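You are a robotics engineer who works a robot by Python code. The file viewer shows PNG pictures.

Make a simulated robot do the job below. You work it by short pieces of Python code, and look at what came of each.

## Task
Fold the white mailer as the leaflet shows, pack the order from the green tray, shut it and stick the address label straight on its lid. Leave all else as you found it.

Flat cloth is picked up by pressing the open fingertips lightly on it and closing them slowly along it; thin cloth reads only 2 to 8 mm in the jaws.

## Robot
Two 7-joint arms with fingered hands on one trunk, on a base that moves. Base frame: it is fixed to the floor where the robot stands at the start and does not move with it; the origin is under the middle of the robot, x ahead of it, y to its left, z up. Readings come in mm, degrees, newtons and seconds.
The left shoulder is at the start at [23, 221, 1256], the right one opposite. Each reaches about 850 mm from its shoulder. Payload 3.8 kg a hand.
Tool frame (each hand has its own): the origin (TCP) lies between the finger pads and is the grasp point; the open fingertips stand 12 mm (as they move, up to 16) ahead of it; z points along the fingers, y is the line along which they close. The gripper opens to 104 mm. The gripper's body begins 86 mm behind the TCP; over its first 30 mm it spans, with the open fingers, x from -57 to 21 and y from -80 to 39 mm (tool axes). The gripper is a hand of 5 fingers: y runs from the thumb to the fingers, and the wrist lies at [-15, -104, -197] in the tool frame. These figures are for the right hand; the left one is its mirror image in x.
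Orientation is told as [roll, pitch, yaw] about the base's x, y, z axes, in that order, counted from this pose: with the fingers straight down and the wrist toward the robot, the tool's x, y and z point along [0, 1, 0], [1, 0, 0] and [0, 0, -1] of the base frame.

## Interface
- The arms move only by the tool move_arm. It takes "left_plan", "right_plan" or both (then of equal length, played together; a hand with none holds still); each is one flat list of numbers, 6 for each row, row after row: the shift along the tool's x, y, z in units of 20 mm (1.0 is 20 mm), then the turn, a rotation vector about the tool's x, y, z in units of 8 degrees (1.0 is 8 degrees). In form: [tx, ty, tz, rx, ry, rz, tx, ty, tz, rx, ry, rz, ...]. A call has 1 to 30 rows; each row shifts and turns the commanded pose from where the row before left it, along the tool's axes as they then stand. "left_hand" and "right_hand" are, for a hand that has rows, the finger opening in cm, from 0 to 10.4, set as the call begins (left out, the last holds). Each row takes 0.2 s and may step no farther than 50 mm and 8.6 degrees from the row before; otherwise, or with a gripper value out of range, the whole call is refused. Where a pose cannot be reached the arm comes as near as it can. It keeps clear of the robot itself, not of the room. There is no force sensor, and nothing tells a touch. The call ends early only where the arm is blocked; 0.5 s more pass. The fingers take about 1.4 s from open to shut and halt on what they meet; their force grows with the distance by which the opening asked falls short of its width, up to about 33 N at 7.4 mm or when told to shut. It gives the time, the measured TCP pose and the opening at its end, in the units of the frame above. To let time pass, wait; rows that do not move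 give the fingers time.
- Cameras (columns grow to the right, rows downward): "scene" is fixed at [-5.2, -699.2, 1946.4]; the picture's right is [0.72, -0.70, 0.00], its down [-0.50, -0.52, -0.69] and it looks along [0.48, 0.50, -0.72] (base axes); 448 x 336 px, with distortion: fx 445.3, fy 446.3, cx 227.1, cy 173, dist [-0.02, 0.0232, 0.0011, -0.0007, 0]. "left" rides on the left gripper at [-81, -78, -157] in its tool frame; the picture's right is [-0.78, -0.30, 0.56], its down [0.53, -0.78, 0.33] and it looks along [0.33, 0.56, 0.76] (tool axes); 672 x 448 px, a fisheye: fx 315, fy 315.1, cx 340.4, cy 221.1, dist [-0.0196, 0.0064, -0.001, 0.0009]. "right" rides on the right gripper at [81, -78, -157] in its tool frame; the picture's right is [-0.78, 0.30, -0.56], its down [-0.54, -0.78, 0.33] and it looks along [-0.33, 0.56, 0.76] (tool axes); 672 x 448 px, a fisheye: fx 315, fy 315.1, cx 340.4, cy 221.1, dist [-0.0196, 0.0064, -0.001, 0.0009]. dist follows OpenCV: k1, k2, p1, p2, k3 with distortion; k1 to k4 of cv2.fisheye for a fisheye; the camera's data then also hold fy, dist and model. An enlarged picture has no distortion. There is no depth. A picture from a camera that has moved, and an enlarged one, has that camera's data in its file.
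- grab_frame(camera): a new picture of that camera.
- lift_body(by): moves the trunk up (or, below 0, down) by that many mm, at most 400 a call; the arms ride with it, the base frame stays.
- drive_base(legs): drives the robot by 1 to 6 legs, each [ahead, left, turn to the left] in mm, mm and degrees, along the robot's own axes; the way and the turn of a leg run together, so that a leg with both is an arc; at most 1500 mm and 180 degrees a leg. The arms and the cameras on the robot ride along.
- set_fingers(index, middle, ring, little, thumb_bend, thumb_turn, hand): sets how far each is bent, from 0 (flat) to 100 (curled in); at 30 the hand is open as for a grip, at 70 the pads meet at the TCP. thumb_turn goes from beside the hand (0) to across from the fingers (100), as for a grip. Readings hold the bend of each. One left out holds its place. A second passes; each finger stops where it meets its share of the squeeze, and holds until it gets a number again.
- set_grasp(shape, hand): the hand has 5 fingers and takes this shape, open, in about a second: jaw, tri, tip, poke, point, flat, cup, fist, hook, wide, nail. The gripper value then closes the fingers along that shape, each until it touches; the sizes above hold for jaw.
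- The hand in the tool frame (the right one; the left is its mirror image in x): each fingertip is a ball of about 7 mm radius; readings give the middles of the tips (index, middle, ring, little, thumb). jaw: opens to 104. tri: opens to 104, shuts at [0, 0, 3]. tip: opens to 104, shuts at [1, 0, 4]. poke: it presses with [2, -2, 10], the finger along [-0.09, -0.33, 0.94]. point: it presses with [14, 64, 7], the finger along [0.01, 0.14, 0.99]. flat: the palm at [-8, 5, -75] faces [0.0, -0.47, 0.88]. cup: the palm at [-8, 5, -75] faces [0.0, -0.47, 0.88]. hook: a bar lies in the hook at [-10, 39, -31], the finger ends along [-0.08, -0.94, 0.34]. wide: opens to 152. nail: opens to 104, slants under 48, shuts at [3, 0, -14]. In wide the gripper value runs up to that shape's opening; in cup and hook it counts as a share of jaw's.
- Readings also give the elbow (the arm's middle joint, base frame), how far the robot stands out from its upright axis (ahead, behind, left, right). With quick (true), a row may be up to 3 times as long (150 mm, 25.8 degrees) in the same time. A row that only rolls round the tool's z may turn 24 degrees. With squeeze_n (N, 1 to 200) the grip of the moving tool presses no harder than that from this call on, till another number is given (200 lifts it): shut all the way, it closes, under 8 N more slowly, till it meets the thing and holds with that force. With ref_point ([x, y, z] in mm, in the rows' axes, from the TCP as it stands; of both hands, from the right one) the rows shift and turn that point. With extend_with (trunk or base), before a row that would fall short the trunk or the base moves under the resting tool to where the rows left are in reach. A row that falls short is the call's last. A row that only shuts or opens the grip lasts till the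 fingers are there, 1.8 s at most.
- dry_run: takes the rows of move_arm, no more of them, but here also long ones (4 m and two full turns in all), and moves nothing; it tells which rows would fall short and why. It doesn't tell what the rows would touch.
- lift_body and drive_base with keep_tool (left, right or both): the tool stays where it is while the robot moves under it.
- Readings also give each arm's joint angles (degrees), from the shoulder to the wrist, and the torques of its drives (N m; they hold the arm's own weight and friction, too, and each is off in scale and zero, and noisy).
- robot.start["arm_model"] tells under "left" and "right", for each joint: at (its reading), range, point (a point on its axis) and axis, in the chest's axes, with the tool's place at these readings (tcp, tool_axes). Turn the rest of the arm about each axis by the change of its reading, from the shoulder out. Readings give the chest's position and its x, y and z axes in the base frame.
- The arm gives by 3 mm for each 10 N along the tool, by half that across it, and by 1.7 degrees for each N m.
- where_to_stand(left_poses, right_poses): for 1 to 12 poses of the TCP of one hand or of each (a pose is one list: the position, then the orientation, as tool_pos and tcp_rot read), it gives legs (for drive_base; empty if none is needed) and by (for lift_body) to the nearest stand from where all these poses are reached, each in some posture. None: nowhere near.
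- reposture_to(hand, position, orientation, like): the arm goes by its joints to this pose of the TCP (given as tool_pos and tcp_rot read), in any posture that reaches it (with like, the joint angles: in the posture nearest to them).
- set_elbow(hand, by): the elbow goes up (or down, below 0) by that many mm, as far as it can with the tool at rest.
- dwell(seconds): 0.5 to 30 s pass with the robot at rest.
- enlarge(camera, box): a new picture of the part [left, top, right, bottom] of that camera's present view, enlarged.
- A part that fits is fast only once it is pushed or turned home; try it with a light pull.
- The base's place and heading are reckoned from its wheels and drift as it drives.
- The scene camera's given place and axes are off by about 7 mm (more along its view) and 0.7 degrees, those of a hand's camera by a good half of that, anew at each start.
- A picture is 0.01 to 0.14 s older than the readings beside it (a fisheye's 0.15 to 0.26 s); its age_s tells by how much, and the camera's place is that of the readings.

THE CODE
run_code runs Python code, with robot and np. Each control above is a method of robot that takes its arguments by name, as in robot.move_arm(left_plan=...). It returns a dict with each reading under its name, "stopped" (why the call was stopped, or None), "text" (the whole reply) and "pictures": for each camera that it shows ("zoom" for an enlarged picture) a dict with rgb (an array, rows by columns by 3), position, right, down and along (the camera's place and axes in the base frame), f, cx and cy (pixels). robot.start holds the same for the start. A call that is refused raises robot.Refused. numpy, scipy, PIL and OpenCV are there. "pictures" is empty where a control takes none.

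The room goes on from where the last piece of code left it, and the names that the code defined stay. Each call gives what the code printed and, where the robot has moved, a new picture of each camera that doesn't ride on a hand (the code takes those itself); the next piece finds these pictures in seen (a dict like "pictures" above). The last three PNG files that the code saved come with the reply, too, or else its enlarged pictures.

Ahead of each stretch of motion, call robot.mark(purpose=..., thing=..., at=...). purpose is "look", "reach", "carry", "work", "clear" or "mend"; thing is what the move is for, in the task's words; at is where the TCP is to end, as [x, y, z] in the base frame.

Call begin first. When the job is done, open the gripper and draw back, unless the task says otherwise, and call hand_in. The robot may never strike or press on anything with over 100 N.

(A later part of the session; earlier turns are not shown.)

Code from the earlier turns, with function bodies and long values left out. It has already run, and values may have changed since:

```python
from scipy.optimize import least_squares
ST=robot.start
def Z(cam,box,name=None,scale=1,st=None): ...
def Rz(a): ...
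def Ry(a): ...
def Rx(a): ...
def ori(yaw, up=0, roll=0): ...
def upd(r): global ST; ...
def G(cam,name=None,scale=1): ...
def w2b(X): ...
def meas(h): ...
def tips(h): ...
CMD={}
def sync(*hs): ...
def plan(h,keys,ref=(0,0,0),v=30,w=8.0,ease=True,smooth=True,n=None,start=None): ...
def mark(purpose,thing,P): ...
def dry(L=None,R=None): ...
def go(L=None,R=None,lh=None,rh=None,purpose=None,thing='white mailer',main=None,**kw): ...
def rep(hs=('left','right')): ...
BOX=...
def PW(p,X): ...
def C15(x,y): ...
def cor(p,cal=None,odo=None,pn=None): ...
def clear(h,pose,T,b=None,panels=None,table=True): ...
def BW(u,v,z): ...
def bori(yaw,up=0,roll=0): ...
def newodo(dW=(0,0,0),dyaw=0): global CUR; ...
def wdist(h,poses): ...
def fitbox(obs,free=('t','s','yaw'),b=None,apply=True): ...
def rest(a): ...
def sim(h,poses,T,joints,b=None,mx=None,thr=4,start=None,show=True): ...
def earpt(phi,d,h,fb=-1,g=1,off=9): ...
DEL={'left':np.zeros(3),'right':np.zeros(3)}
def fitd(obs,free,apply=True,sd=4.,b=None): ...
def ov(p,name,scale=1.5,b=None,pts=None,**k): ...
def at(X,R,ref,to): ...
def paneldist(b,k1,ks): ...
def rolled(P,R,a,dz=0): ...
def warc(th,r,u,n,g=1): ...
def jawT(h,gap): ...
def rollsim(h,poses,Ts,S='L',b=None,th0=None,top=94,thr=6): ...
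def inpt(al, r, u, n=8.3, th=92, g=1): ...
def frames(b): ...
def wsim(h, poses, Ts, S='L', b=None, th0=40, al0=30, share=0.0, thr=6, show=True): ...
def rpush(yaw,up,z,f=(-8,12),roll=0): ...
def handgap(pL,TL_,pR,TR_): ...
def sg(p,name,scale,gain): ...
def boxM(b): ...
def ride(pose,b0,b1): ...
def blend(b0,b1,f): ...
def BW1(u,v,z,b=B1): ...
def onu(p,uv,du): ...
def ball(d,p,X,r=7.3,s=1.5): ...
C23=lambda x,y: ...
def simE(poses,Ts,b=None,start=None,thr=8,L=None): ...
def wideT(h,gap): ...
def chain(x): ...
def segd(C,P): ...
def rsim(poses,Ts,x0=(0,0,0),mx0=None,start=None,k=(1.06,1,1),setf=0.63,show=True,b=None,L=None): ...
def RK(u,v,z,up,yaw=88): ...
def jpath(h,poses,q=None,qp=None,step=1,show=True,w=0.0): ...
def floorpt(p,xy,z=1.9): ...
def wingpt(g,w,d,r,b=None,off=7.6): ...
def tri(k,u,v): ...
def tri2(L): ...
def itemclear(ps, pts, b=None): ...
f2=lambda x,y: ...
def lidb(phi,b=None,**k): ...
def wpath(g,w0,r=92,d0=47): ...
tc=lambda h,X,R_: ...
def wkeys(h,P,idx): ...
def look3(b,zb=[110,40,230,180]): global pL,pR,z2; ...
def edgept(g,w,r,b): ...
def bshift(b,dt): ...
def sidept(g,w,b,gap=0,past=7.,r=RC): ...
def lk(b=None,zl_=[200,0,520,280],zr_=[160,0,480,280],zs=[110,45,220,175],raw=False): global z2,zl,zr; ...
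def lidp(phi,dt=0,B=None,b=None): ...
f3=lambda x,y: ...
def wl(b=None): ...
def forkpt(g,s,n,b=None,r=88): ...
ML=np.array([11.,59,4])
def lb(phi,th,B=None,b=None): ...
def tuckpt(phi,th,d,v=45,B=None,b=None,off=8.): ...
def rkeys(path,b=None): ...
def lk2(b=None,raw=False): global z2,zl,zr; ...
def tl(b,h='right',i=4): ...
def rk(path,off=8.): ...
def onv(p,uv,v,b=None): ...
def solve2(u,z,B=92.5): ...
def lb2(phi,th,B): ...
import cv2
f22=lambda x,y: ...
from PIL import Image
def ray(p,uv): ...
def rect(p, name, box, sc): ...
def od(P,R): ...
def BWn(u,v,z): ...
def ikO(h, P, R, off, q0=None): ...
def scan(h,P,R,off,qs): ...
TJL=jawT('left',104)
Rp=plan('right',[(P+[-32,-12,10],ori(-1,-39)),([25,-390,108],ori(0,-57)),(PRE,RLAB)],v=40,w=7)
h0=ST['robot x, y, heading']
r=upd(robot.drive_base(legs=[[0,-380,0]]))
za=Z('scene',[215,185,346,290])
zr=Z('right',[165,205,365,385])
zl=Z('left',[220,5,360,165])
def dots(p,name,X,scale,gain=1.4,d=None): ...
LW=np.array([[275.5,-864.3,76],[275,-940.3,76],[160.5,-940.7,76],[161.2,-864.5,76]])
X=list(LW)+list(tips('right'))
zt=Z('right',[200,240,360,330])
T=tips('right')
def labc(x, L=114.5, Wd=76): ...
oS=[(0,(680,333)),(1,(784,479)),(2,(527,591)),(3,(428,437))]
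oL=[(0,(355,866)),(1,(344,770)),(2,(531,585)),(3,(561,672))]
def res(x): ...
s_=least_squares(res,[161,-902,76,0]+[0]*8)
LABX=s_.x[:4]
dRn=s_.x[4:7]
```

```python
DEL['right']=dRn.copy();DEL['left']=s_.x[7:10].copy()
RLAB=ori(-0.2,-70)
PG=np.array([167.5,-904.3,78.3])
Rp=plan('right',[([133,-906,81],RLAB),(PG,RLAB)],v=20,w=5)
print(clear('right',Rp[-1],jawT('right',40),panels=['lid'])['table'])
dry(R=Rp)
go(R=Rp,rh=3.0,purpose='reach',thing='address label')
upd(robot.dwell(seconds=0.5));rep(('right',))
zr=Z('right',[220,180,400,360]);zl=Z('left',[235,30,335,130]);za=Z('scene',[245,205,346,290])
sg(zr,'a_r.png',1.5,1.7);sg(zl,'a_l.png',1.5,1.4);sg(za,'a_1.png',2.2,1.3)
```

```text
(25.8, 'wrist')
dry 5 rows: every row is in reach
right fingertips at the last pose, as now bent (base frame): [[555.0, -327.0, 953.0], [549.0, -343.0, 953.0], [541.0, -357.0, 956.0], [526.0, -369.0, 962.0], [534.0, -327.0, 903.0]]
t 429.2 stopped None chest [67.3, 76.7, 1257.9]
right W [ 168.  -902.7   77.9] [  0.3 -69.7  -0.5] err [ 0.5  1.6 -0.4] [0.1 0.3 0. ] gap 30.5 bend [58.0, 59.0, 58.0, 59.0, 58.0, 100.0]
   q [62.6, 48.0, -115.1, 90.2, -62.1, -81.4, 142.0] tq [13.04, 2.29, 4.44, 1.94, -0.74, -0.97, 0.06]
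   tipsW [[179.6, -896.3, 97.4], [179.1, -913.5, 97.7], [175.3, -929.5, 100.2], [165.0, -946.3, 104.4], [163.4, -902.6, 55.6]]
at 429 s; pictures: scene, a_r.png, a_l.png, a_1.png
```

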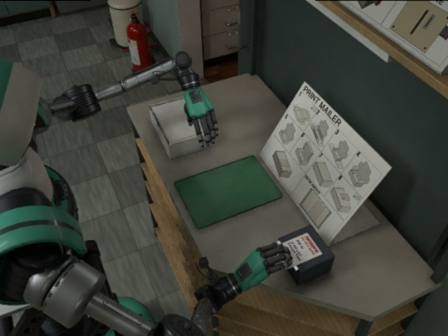

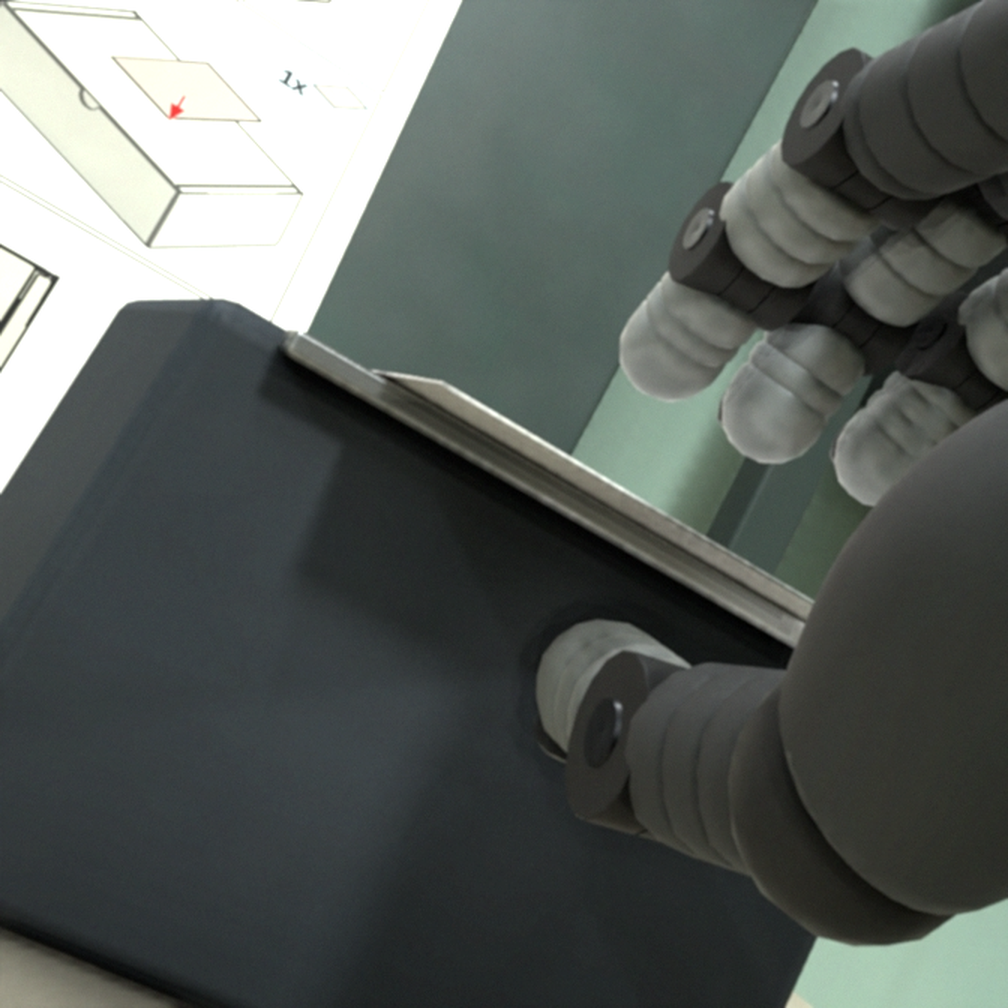

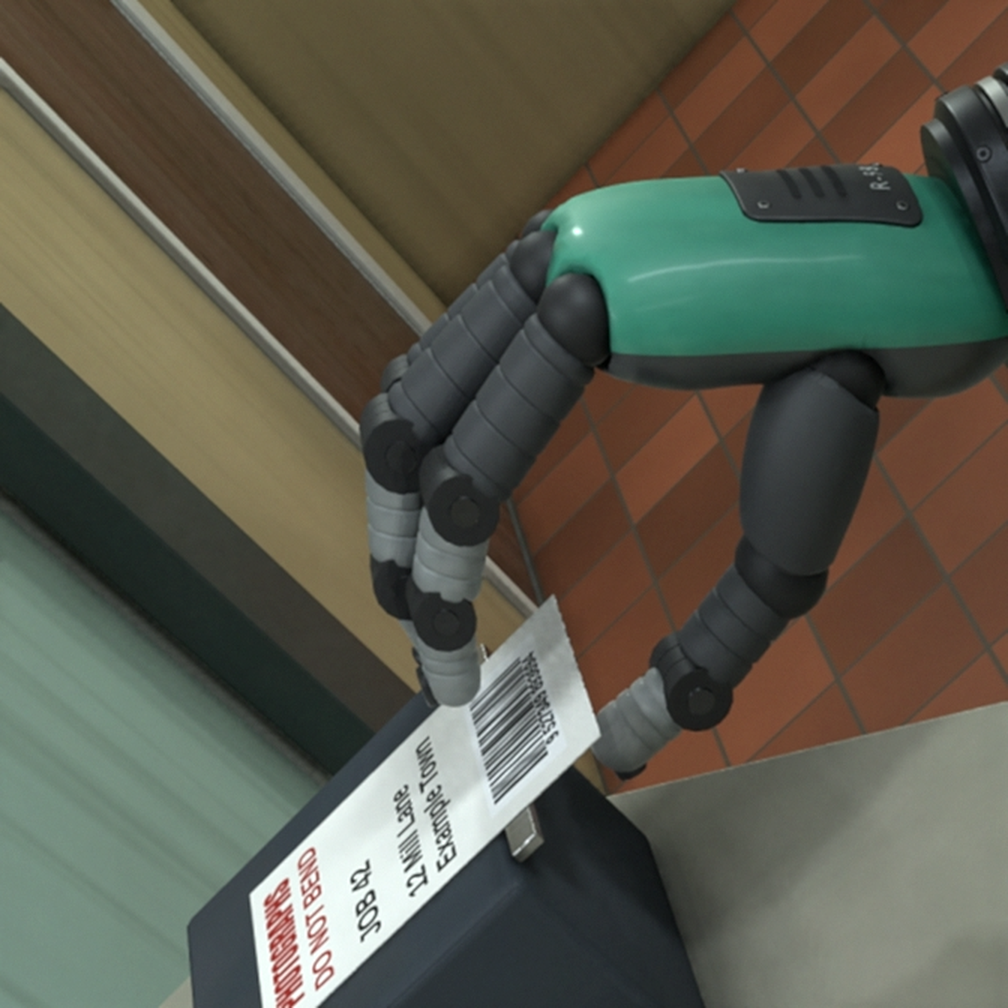

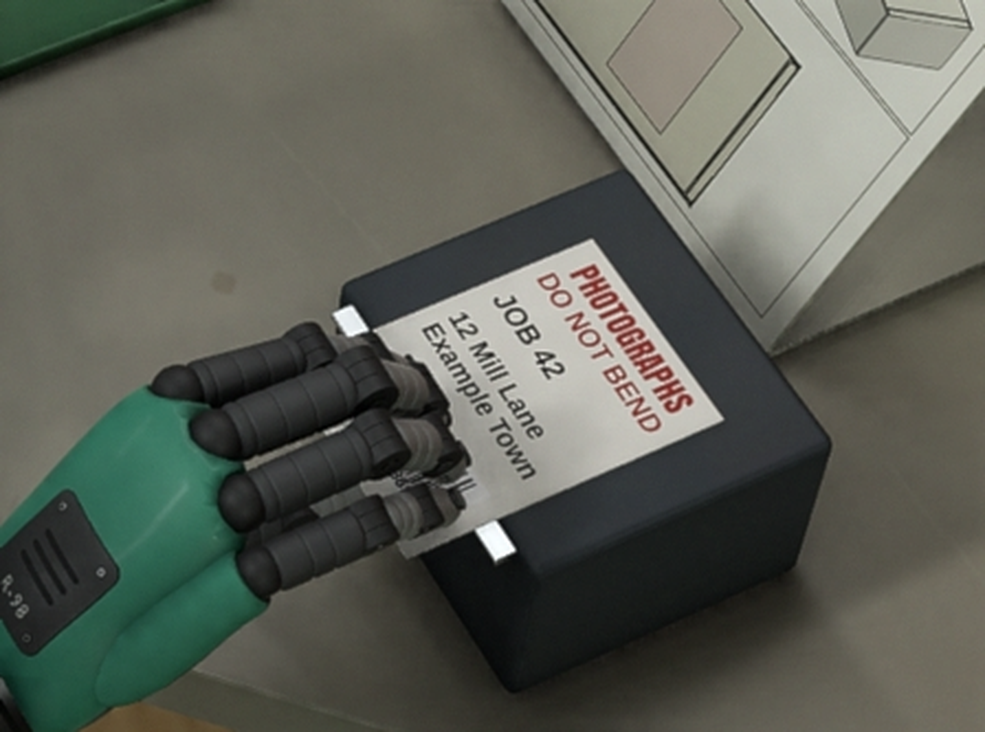

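```python
go(R=[CMD['right']],rh=0.0,purpose='reach',thing='address label',squeeze_n=15)
upd(robot.dwell(seconds=0.5));rep(('right',));print(ST['right_fingertips'])
zr=Z('right',[220,180,400,360]);zl=Z('left',[235,30,335,130]);za=Z('scene',[245,205,346,290])
sg(zr,'a_r.png',1.5,1.7);sg(zl,'a_l.png',1.5,1.4);sg(za,'a_1.png',2.2,1.3)
```

```text
t 431.4 stopped None chest [67.3, 76.1, 1258.9]
right W [ 168.3 -902.9   78.8] [  0.2 -69.9  -0.3] err [0.8 1.4 0.5] [0.1 0.1 0.1] gap 0.1 bend [70.0, 71.0, 71.0, 72.0, 68.0, 100.0]
   q [62.7, 48.0, -115.1, 90.2, -62.3, -81.5, 142.0] tq [10.08, 2.45, 2.76, 1.5, -0.13, -0.47, 0.01]
   tipsW [[172.2, -897.7, 79.2], [172.7, -914.1, 79.5], [168.7, -930.0, 80.1], [158.1, -945.8, 84.7], [167.3, -902.6, 69.5]]
[[5.2, 1.7, 3.6], [-11.2, 2.2, 3.9], [-27.1, 1.4, 0.0], [-42.9, 2.1, -11.5], [0.3, -9.1, 2.3]]
at 431 s; pictures: scene, a_r.png, a_l.png, a_1.png
```

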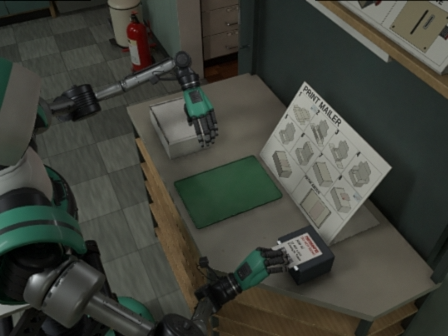

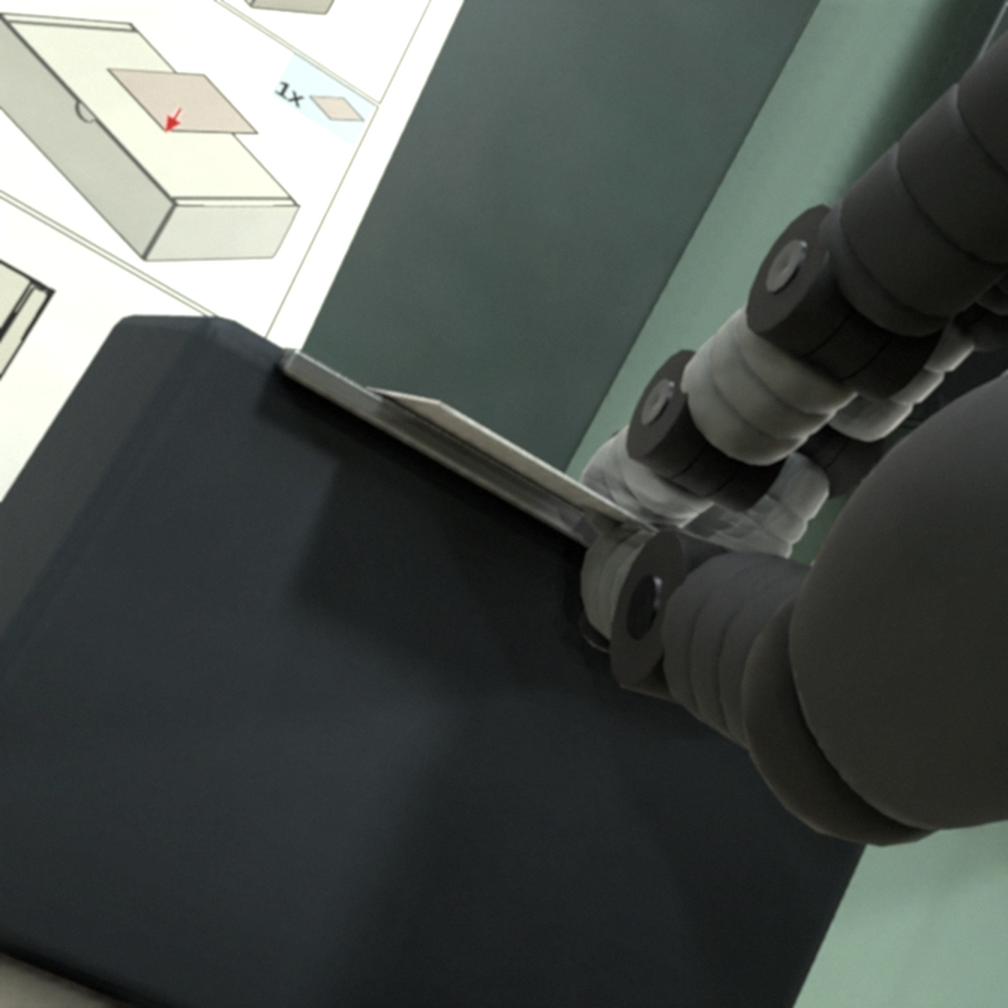

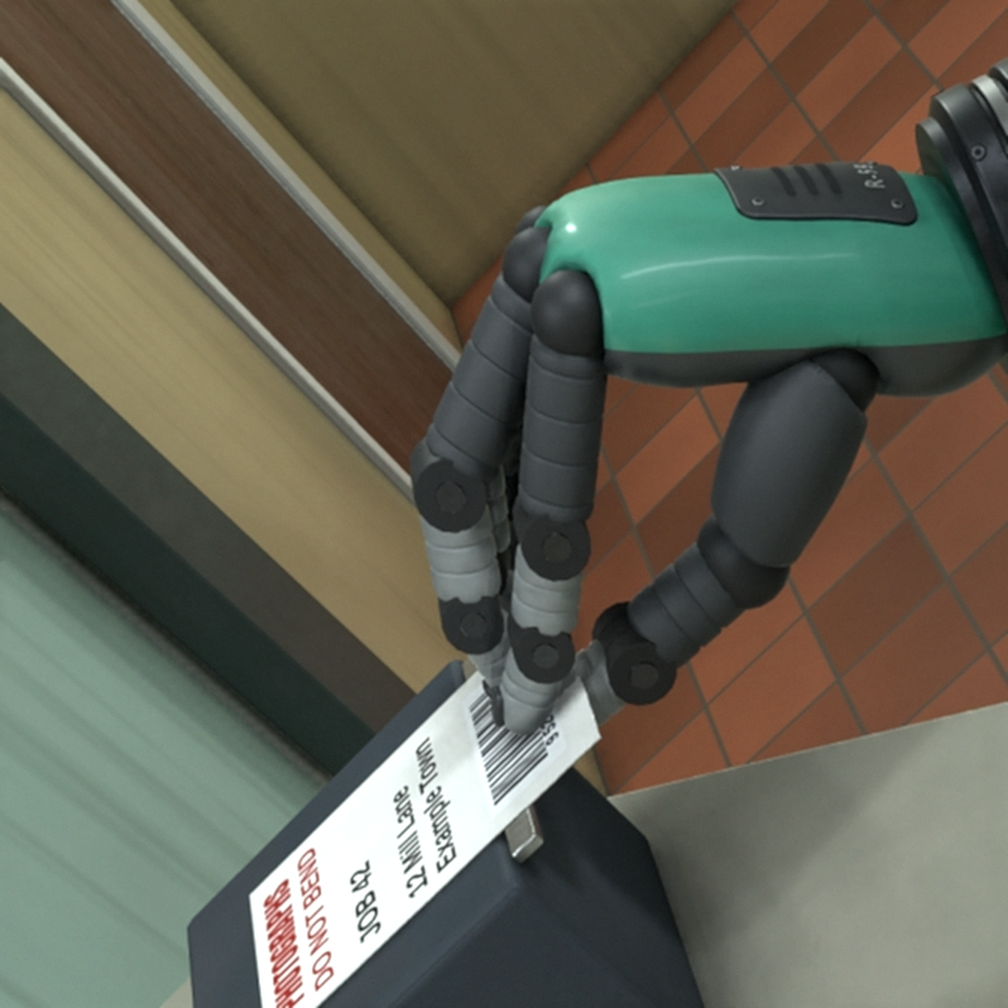

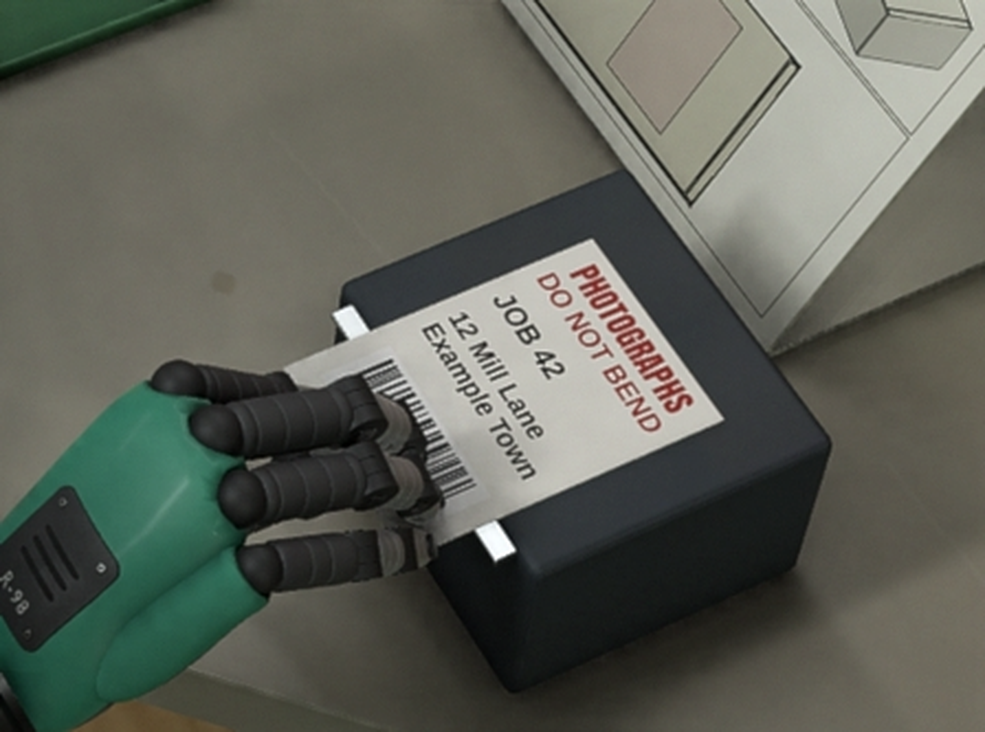

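```python
Rp=plan('right',[(PG+[-5,0,5],RLAB),(PG+[-22,0,22],RLAB)],v=6,w=5,ease=False)
go(R=Rp,purpose='carry',thing='address label')
upd(robot.dwell(seconds=0.5));rep(('right',));print(ST['right_fingertips'])
zr=Z('right',[180,180,400,400]);zl=Z('left',[225,20,345,140]);za=Z('scene',[245,205,346,290])
sg(zr,'a_r.png',1.5,1.7);sg(zl,'a_l.png',1.5,1.4);sg(za,'a_1.png',2.2,1.3)
```

```text
t 433.4 stopped None chest [67.5, 75.8, 1258.9]
right W [ 145.7 -904.4  100.3] [  0.3 -69.8  -0.4] err [ 0.2 -0.1  0. ] [0.1 0.2 0.1] gap 0.1 bend [70.0, 71.0, 71.0, 72.0, 69.0, 100.0]
   q [63.8, 53.3, -115.0, 99.3, -63.0, -82.2, 137.9] tq [11.71, 2.24, 4.66, 2.02, -0.72, -0.87, 0.08]
   tipsW [[149.7, -899.2, 100.7], [151.1, -915.3, 100.9], [146.5, -931.6, 101.8], [135.6, -947.3, 106.2], [146.4, -904.5, 90.2]]
[[5.2, 1.7, 3.6], [-10.9, 2.4, 4.8], [-27.2, 1.7, 0.2], [-42.9, 2.1, -11.5], [-0.1, -9.3, 4.1]]
at 433 s; pictures: scene, a_r.png, a_l.png, a_1.png
```

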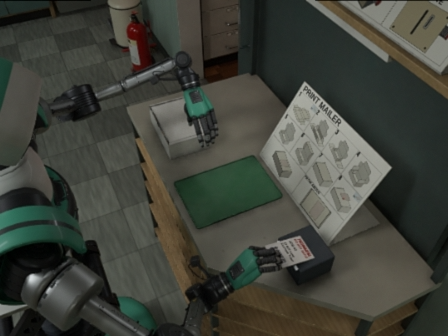

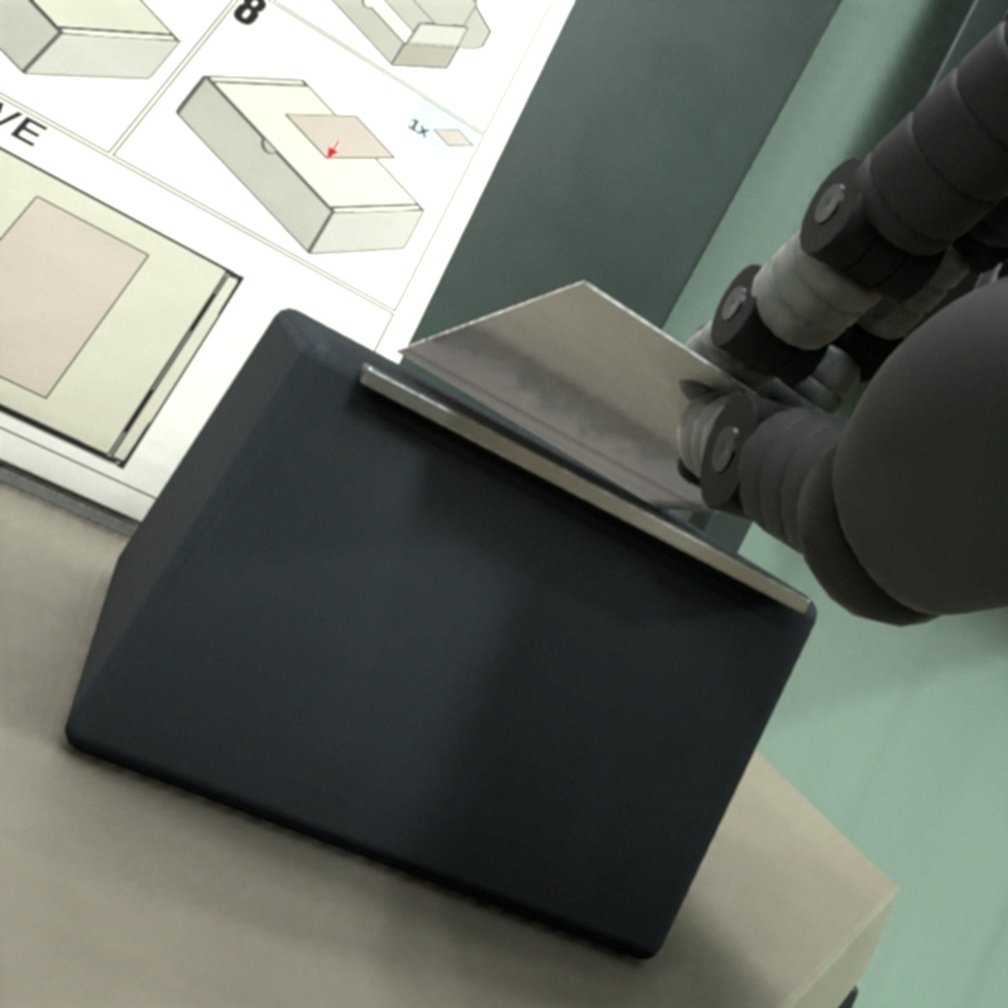

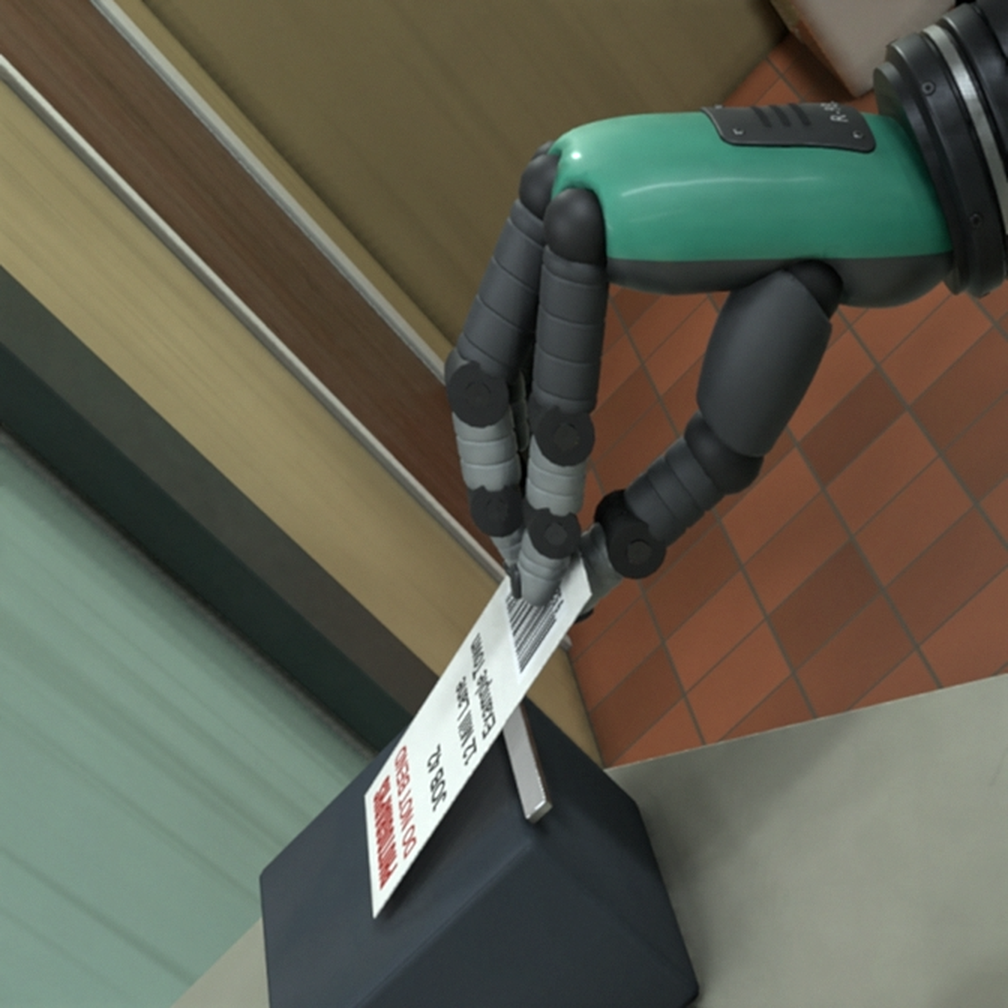

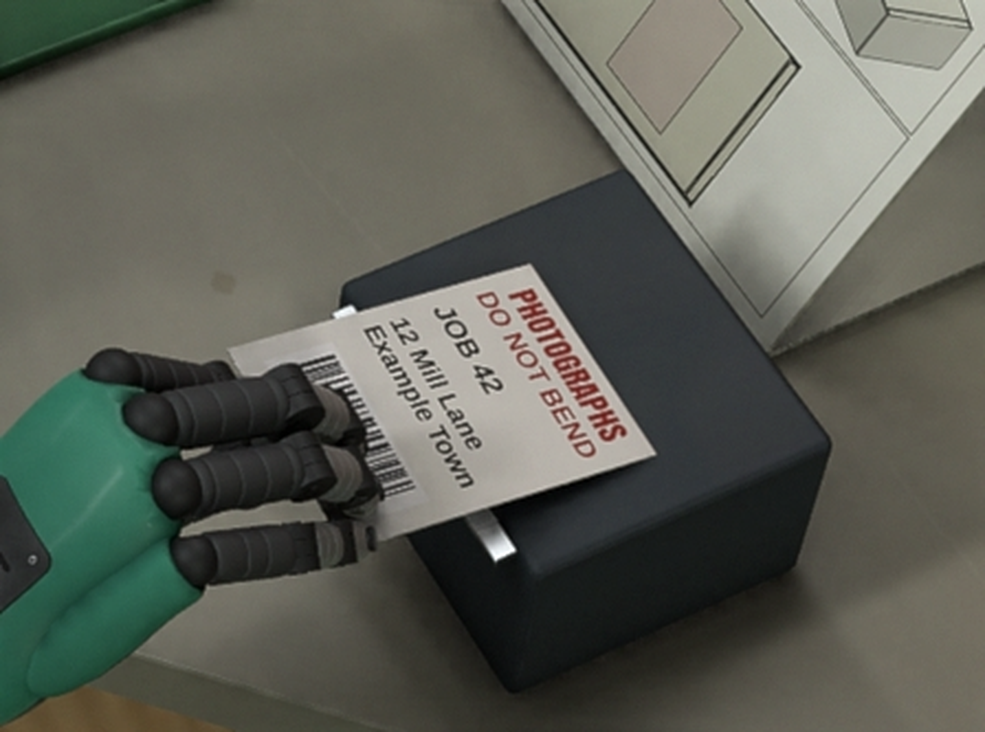

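```python
DRV=np.array([0,330.,0])
RH=bori(0,-61)
HOV=BW(-58,-22,158)-DEL['right']
Rp=plan('right',[([118,-893,135],ori(-0.5,-68)),([85,-790,160],ori(-1,-65)),(HOV-DRV,RH)],v=44,w=6)
RLP=bori(-88,8)
Lp=plan('left',[(BW(62,72,150)-DEL['left']-DRV,RLP)],ref=ML,n=len(Rp))
print(handgap(Lp[-1],TJL,Rp[-1],jawT('right',0)),wdist('left',Lp[-1:]),wdist('right',Rp[-1:]))
r=dry(Lp,Rp)
if 'every row' in r['text']:
    mark('carry','address label',HOV)
    go(Lp,Rp)
    rep()
    zr=Z('right',[180,180,400,400]);sg(zr,'a_r.png',1.5,1.7)
```

```text
(112, 'index', 'index') [571] [440]
dry 10 rows: every row is in reach
left fingertips at the last pose, as now bent (base frame): [[674.0, 47.0, 999.0], [690.0, 42.0, 997.0], [705.0, 35.0, 1001.0], [720.0, 30.0, 1021.0], [718.0, 156.0, 1016.0]]
right fingertips at the last pose, as now bent (base frame): [[552.0, 3.0, 1008.0], [546.0, -11.0, 1008.0], [537.0, -25.0, 1009.0], [522.0, -36.0, 1016.0], [544.0, 1.0, 999.0]]
t 436.5 stopped None chest [67.6, 75.7, 1258.7]
left W [ 177.6 -446.9  160.3] [  0.    8.  -90.3] err [0.5 0.7 1.4] [-0.  -0.  -0.3] gap 101.4 bend [31.0, 30.0, 30.0, 31.0, 30.0, 97.0]
   q [65.5, 29.8, -39.5, 57.9, 78.5, -97.0, -72.6] tq [17.82, 2.15, 4.82, 3.4, 0.59, 0.46, -0.03]
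   tipsW [[171.8, -504.4, 149.6], [188.5, -505.5, 148.8], [205.8, -505.7, 151.8], [221.0, -506.2, 171.2], [177.4, -386.1, 166.6]]
right W [  66.8 -590.   154.9] [  0.  -60.7  -1.7] err [ 1.7  1.8 -2.1] [0.  0.3 0.3] gap 0.1 bend [70.0, 71.0, 72.0, 72.0, 68.0, 100.0]
   q [56.3, 10.1, -101.4, 100.5, -45.3, -100.0, 97.5] tq [12.69, -3.21, 5.02, 4.6, -1.14, -0.21, 0.09]
   tipsW [[70.9, -584.9, 154.6], [71.8, -601.0, 154.7], [67.0, -617.2, 156.3], [56.6, -632.6, 162.4], [64.3, -590.4, 146.9]]
at 437 s; pictures: scene, a_r.png
```

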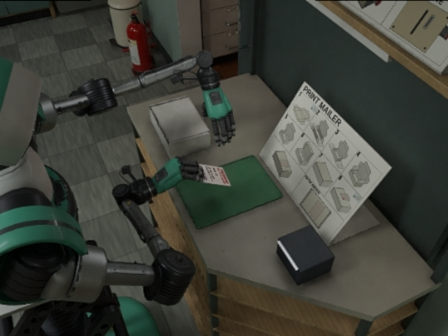

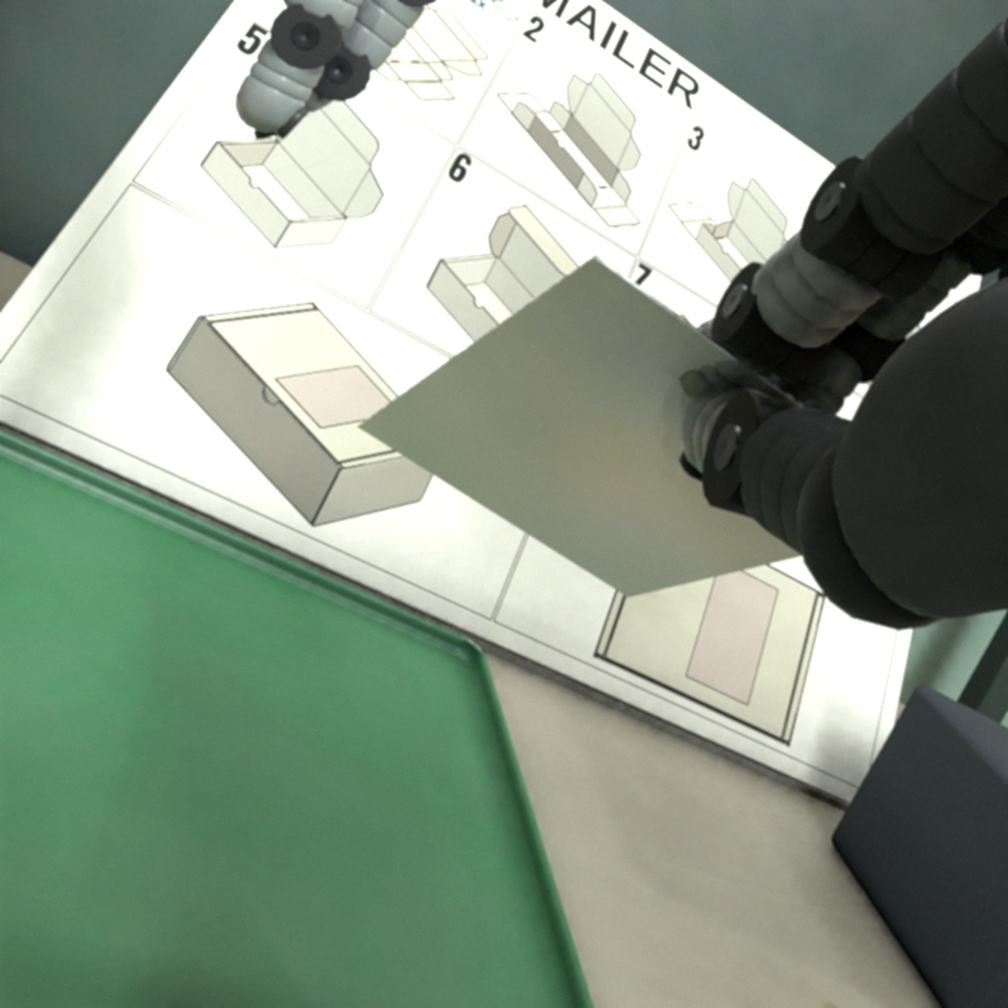

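```python
upd(robot.dwell(seconds=0.5))
zr=Z('right',[180,180,400,400]);za=Z('scene',[175,145,245,200]);zl=Z('left',[250,90,400,240])
sg(zr,'a_r.png',1.5,1.5);sg(za,'a_1.png',2.2,1.3);sg(zl,'a_l.png',1.5,1.3)
```

```text
at 437 s; pictures: scene, a_r.png, a_1.png, a_l.png
```

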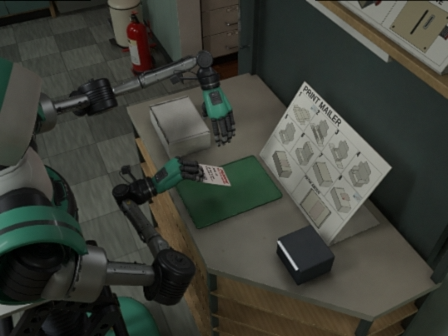

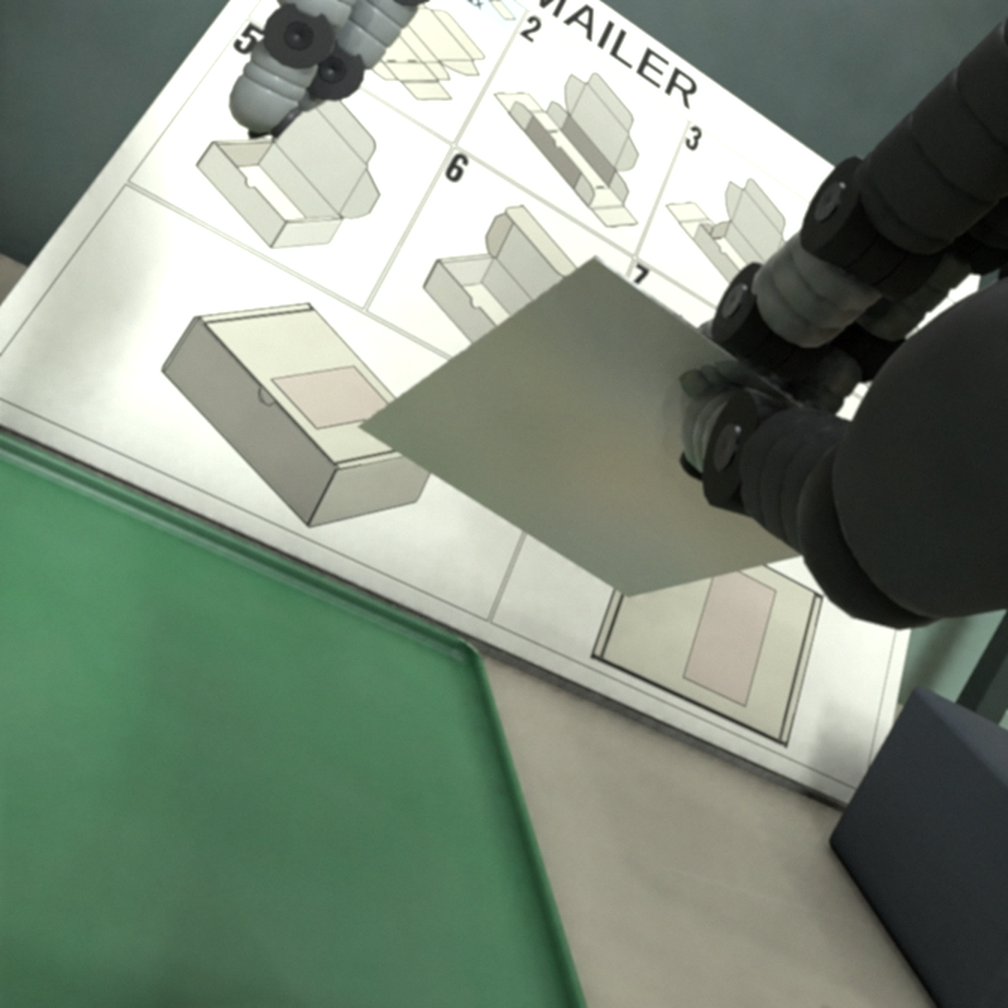

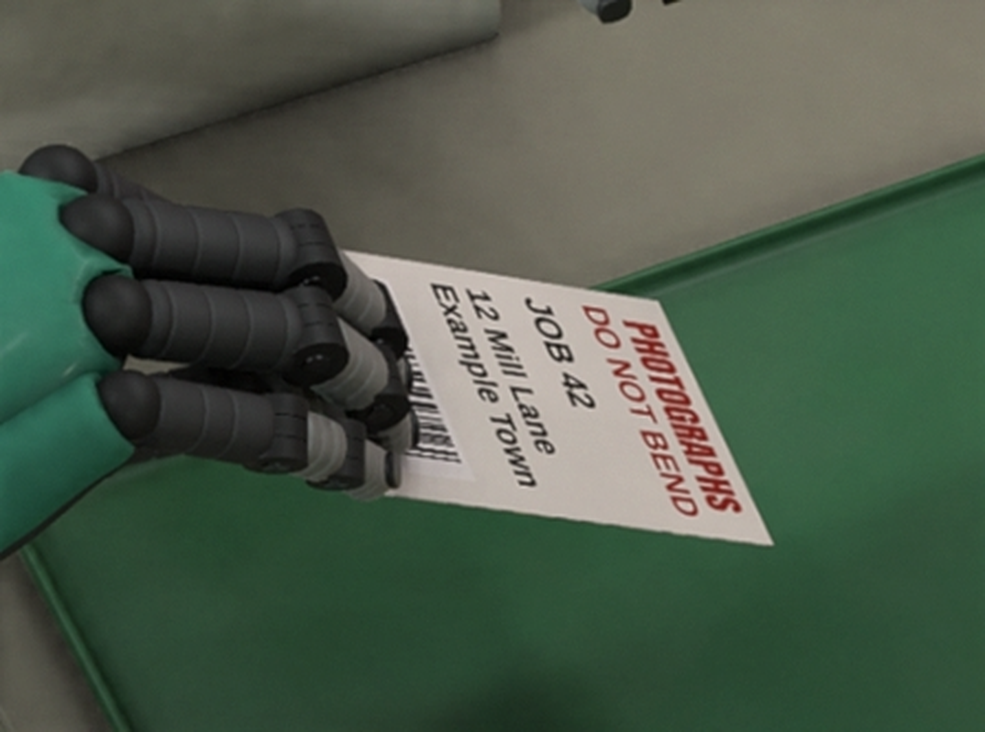

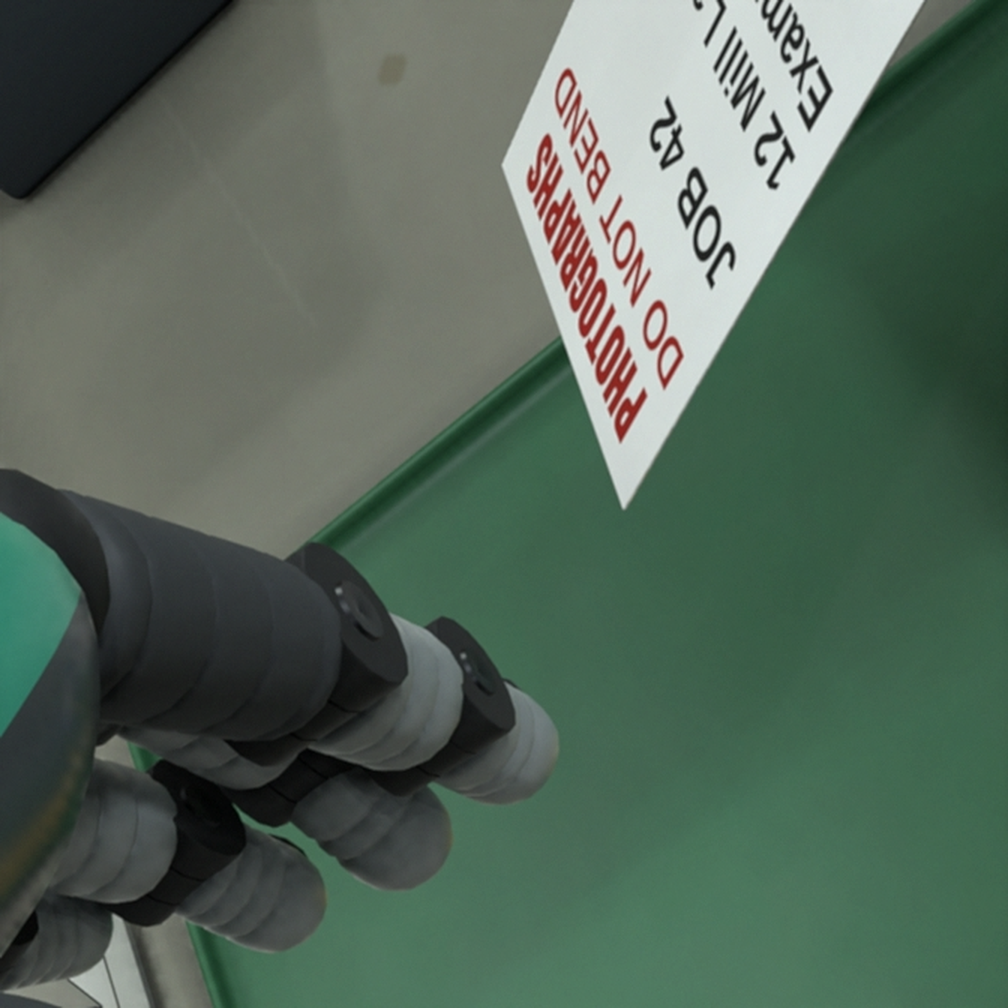

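```python
zl2=Z('left',[280,30,430,180]);sg(zl2,'a_l.png',1.5,1.3)
LLEN,LWID=114.5,76.
LLOC=np.array([[0,LWID/2,0],[0,-LWID/2,0],[-LLEN,-LWID/2,0],[-LLEN,LWID/2,0]]) # far-left, far-right, near-right, near-left
def labR(x): return Rz(x[3])@Ry(x[4])@Rx(x[5])
def lab6(x): return np.array(x[:3])+LLOC@labR(x).T
def fitlab(ob,x0,bobs=(),sd=5):
    # ob: (pic,uv,corner). free: label, hand offsets; box points pin the offsets
    def res(x):
        C=lab6(x);d={'right':x[6:9],'left':x[9:12],'scene':np.zeros(3)};bb=dict(BOX);bb['t']+=x[12];bb['s']+=x[13];bb['yaw']+=x[14];F=frames(bb);o=[]
        def px(p,X,uv):
            q=cor(p);sc=q['f']/np.linalg.norm(q['position']-w2b(X))
            return (PW(p,X-d[p['cam']])[0]-np.array(uv))/sc/(1.0 if p['cam']=='right' else 0.5)
        for p,uv,i in ob:o+=list(px(p,C[i],uv))
        for p,uv,k,u,v in bobs:o+=list(px(p,(F[k]@[u,v,0,1])[:3],uv)*0.6)
        return np.r_[o,(x[6:9]-DEL['right'])/sd,(x[9:12]-DEL['left'])/sd,x[12:15]/3]
    s=least_squares(res,list(x0)+list(DEL['right'])+list(DEL['left'])+[0,0,0],loss='soft_l1',f_scale=2)
    print('far mid',s.x[:3].round(1),'yaw,pitch,roll',s.x[3:6].round(1),'dR',s.x[6:9].round(1),'dL',s.x[9:12].round(1),'dbox',s.x[12:].round(1))
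    print('res',np.abs(s.fun[:-9]).reshape(-1,2).max(1).round(1));return s.x
ob=[(zr,C15(359,426),0),(zr,C15(629,596),1),(zr,C15(596,256),3),(za,f22(657,301),0),(za,f22(774,546),1),(zl,C15(624,509),0),(zl,C15(502,165),1)]
x=fitlab(ob,[160,-590,100,0,30,0])
P,R=meas('right');print('in tool',((lab6(x)-x[6:9]-P)@R).round(1))
```

```text
far mid [ 154.2 -594.    99.4] yaw,pitch,roll [-2.6 31.7  4.8] dR [3.2 3.7 1.6] dL [-0.   2.8  2.5] dbox [0. 0. 0.]
res [0.3 0.1 0.3 0.6 0.5 0.2 0.2]
in tool [[ 32.5  -5.1 102.2]
 [-43.2 -12.  100.9]
 [-41.7  -7.2 -13.5]
 [ 34.   -0.3 -12.2]]
at 437 s; pictures: a_l.png
```

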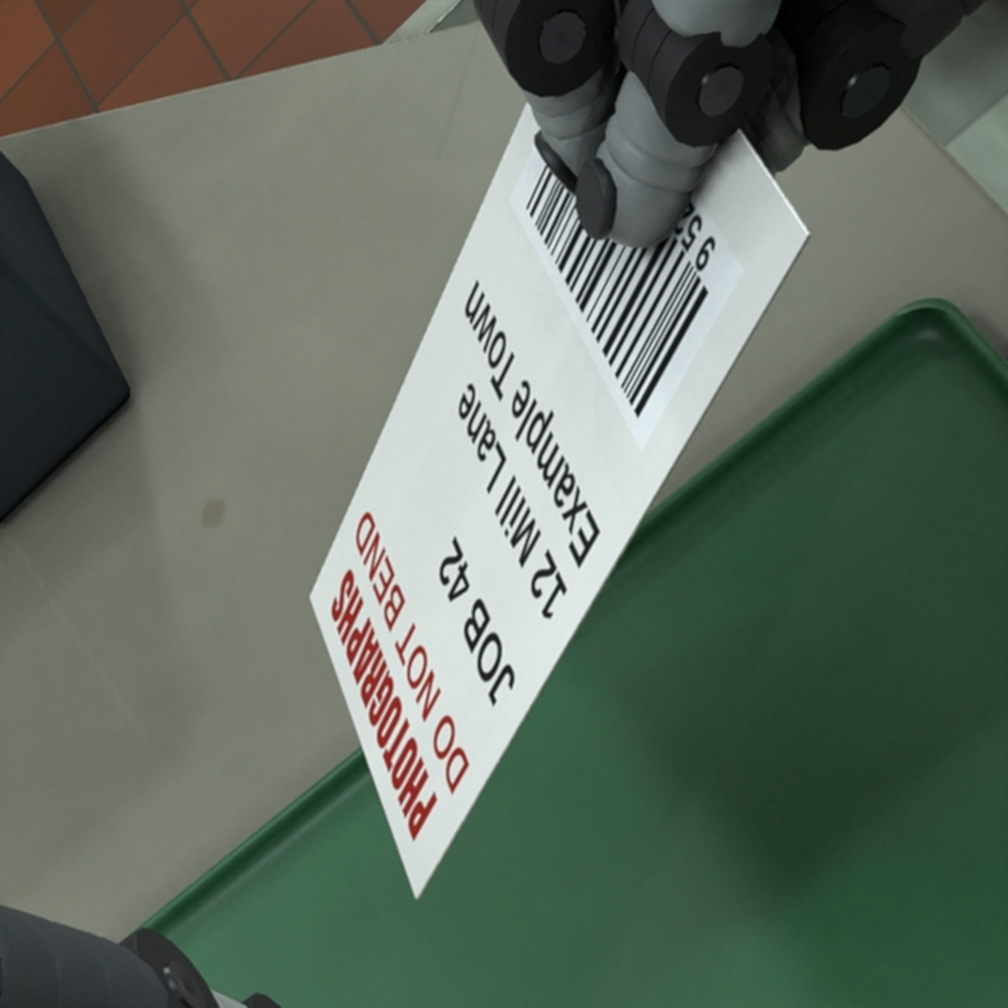

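```python
mark('carry','address label',HOV)
h0=ST['robot x, y, heading']
r=upd(robot.drive_base(legs=[[0,330,0]]));print(r['stopped'],h0,ST['robot x, y, heading'])
newodo();sync('left','right')
upd(robot.dwell(seconds=0.5))
rep()
zr=Z('right',[120,170,400,440]);za=Z('scene',[140,85,222,165]);zl=Z('left',[250,50,470,250])
sg(zr,'a_r.png',1.5,1.5);sg(za,'a_1.png',2.2,1.3);sg(zl,'a_l.png',1.5,1.3)
```

```text
None [79.7, 70.3, -19.0] [190.3, 377.4, -19.1]
t 440.4 stopped None chest [174.9, 383.7, 1258.6]
left W [ 177.7 -122.1  159.7] [  0.    8.  -90.4] err [ 0.3 -0.4 -1.2] [0. 0. 0.] gap 101.4 bend [31.0, 30.0, 30.0, 31.0, 30.0, 97.0]
   q [65.4, 29.9, -39.5, 58.0, 78.5, -97.0, -72.6] tq [18.09, 2.17, 4.9, 3.29, 0.47, 0.45, 0.03]
   tipsW [[171.9, -179.7, 149.0], [188.6, -180.8, 148.2], [205.8, -181.0, 151.2], [221.0, -181.5, 170.6], [177.7, -61.3, 166.0]]
right W [  68.  -264.6  156.2] [ -0.  -60.9  -2. ] err [ 0.2 -0.5  0.5] [ 0.  -0.2 -0.1] gap 0.1 bend [70.0, 71.0, 72.0, 72.0, 68.0, 100.0]
   q [56.3, 10.1, -101.4, 100.5, -45.3, -100.0, 97.5] tq [12.55, -3.54, 5.0, 4.33, -1.16, -0.28, 0.04]
   tipsW [[72.1, -259.5, 156.0], [73.0, -275.6, 156.0], [68.1, -291.8, 157.6], [57.5, -307.1, 163.6], [65.5, -265.0, 148.2]]
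at 440 s; pictures: scene, a_r.png, a_1.png, a_l.png
```

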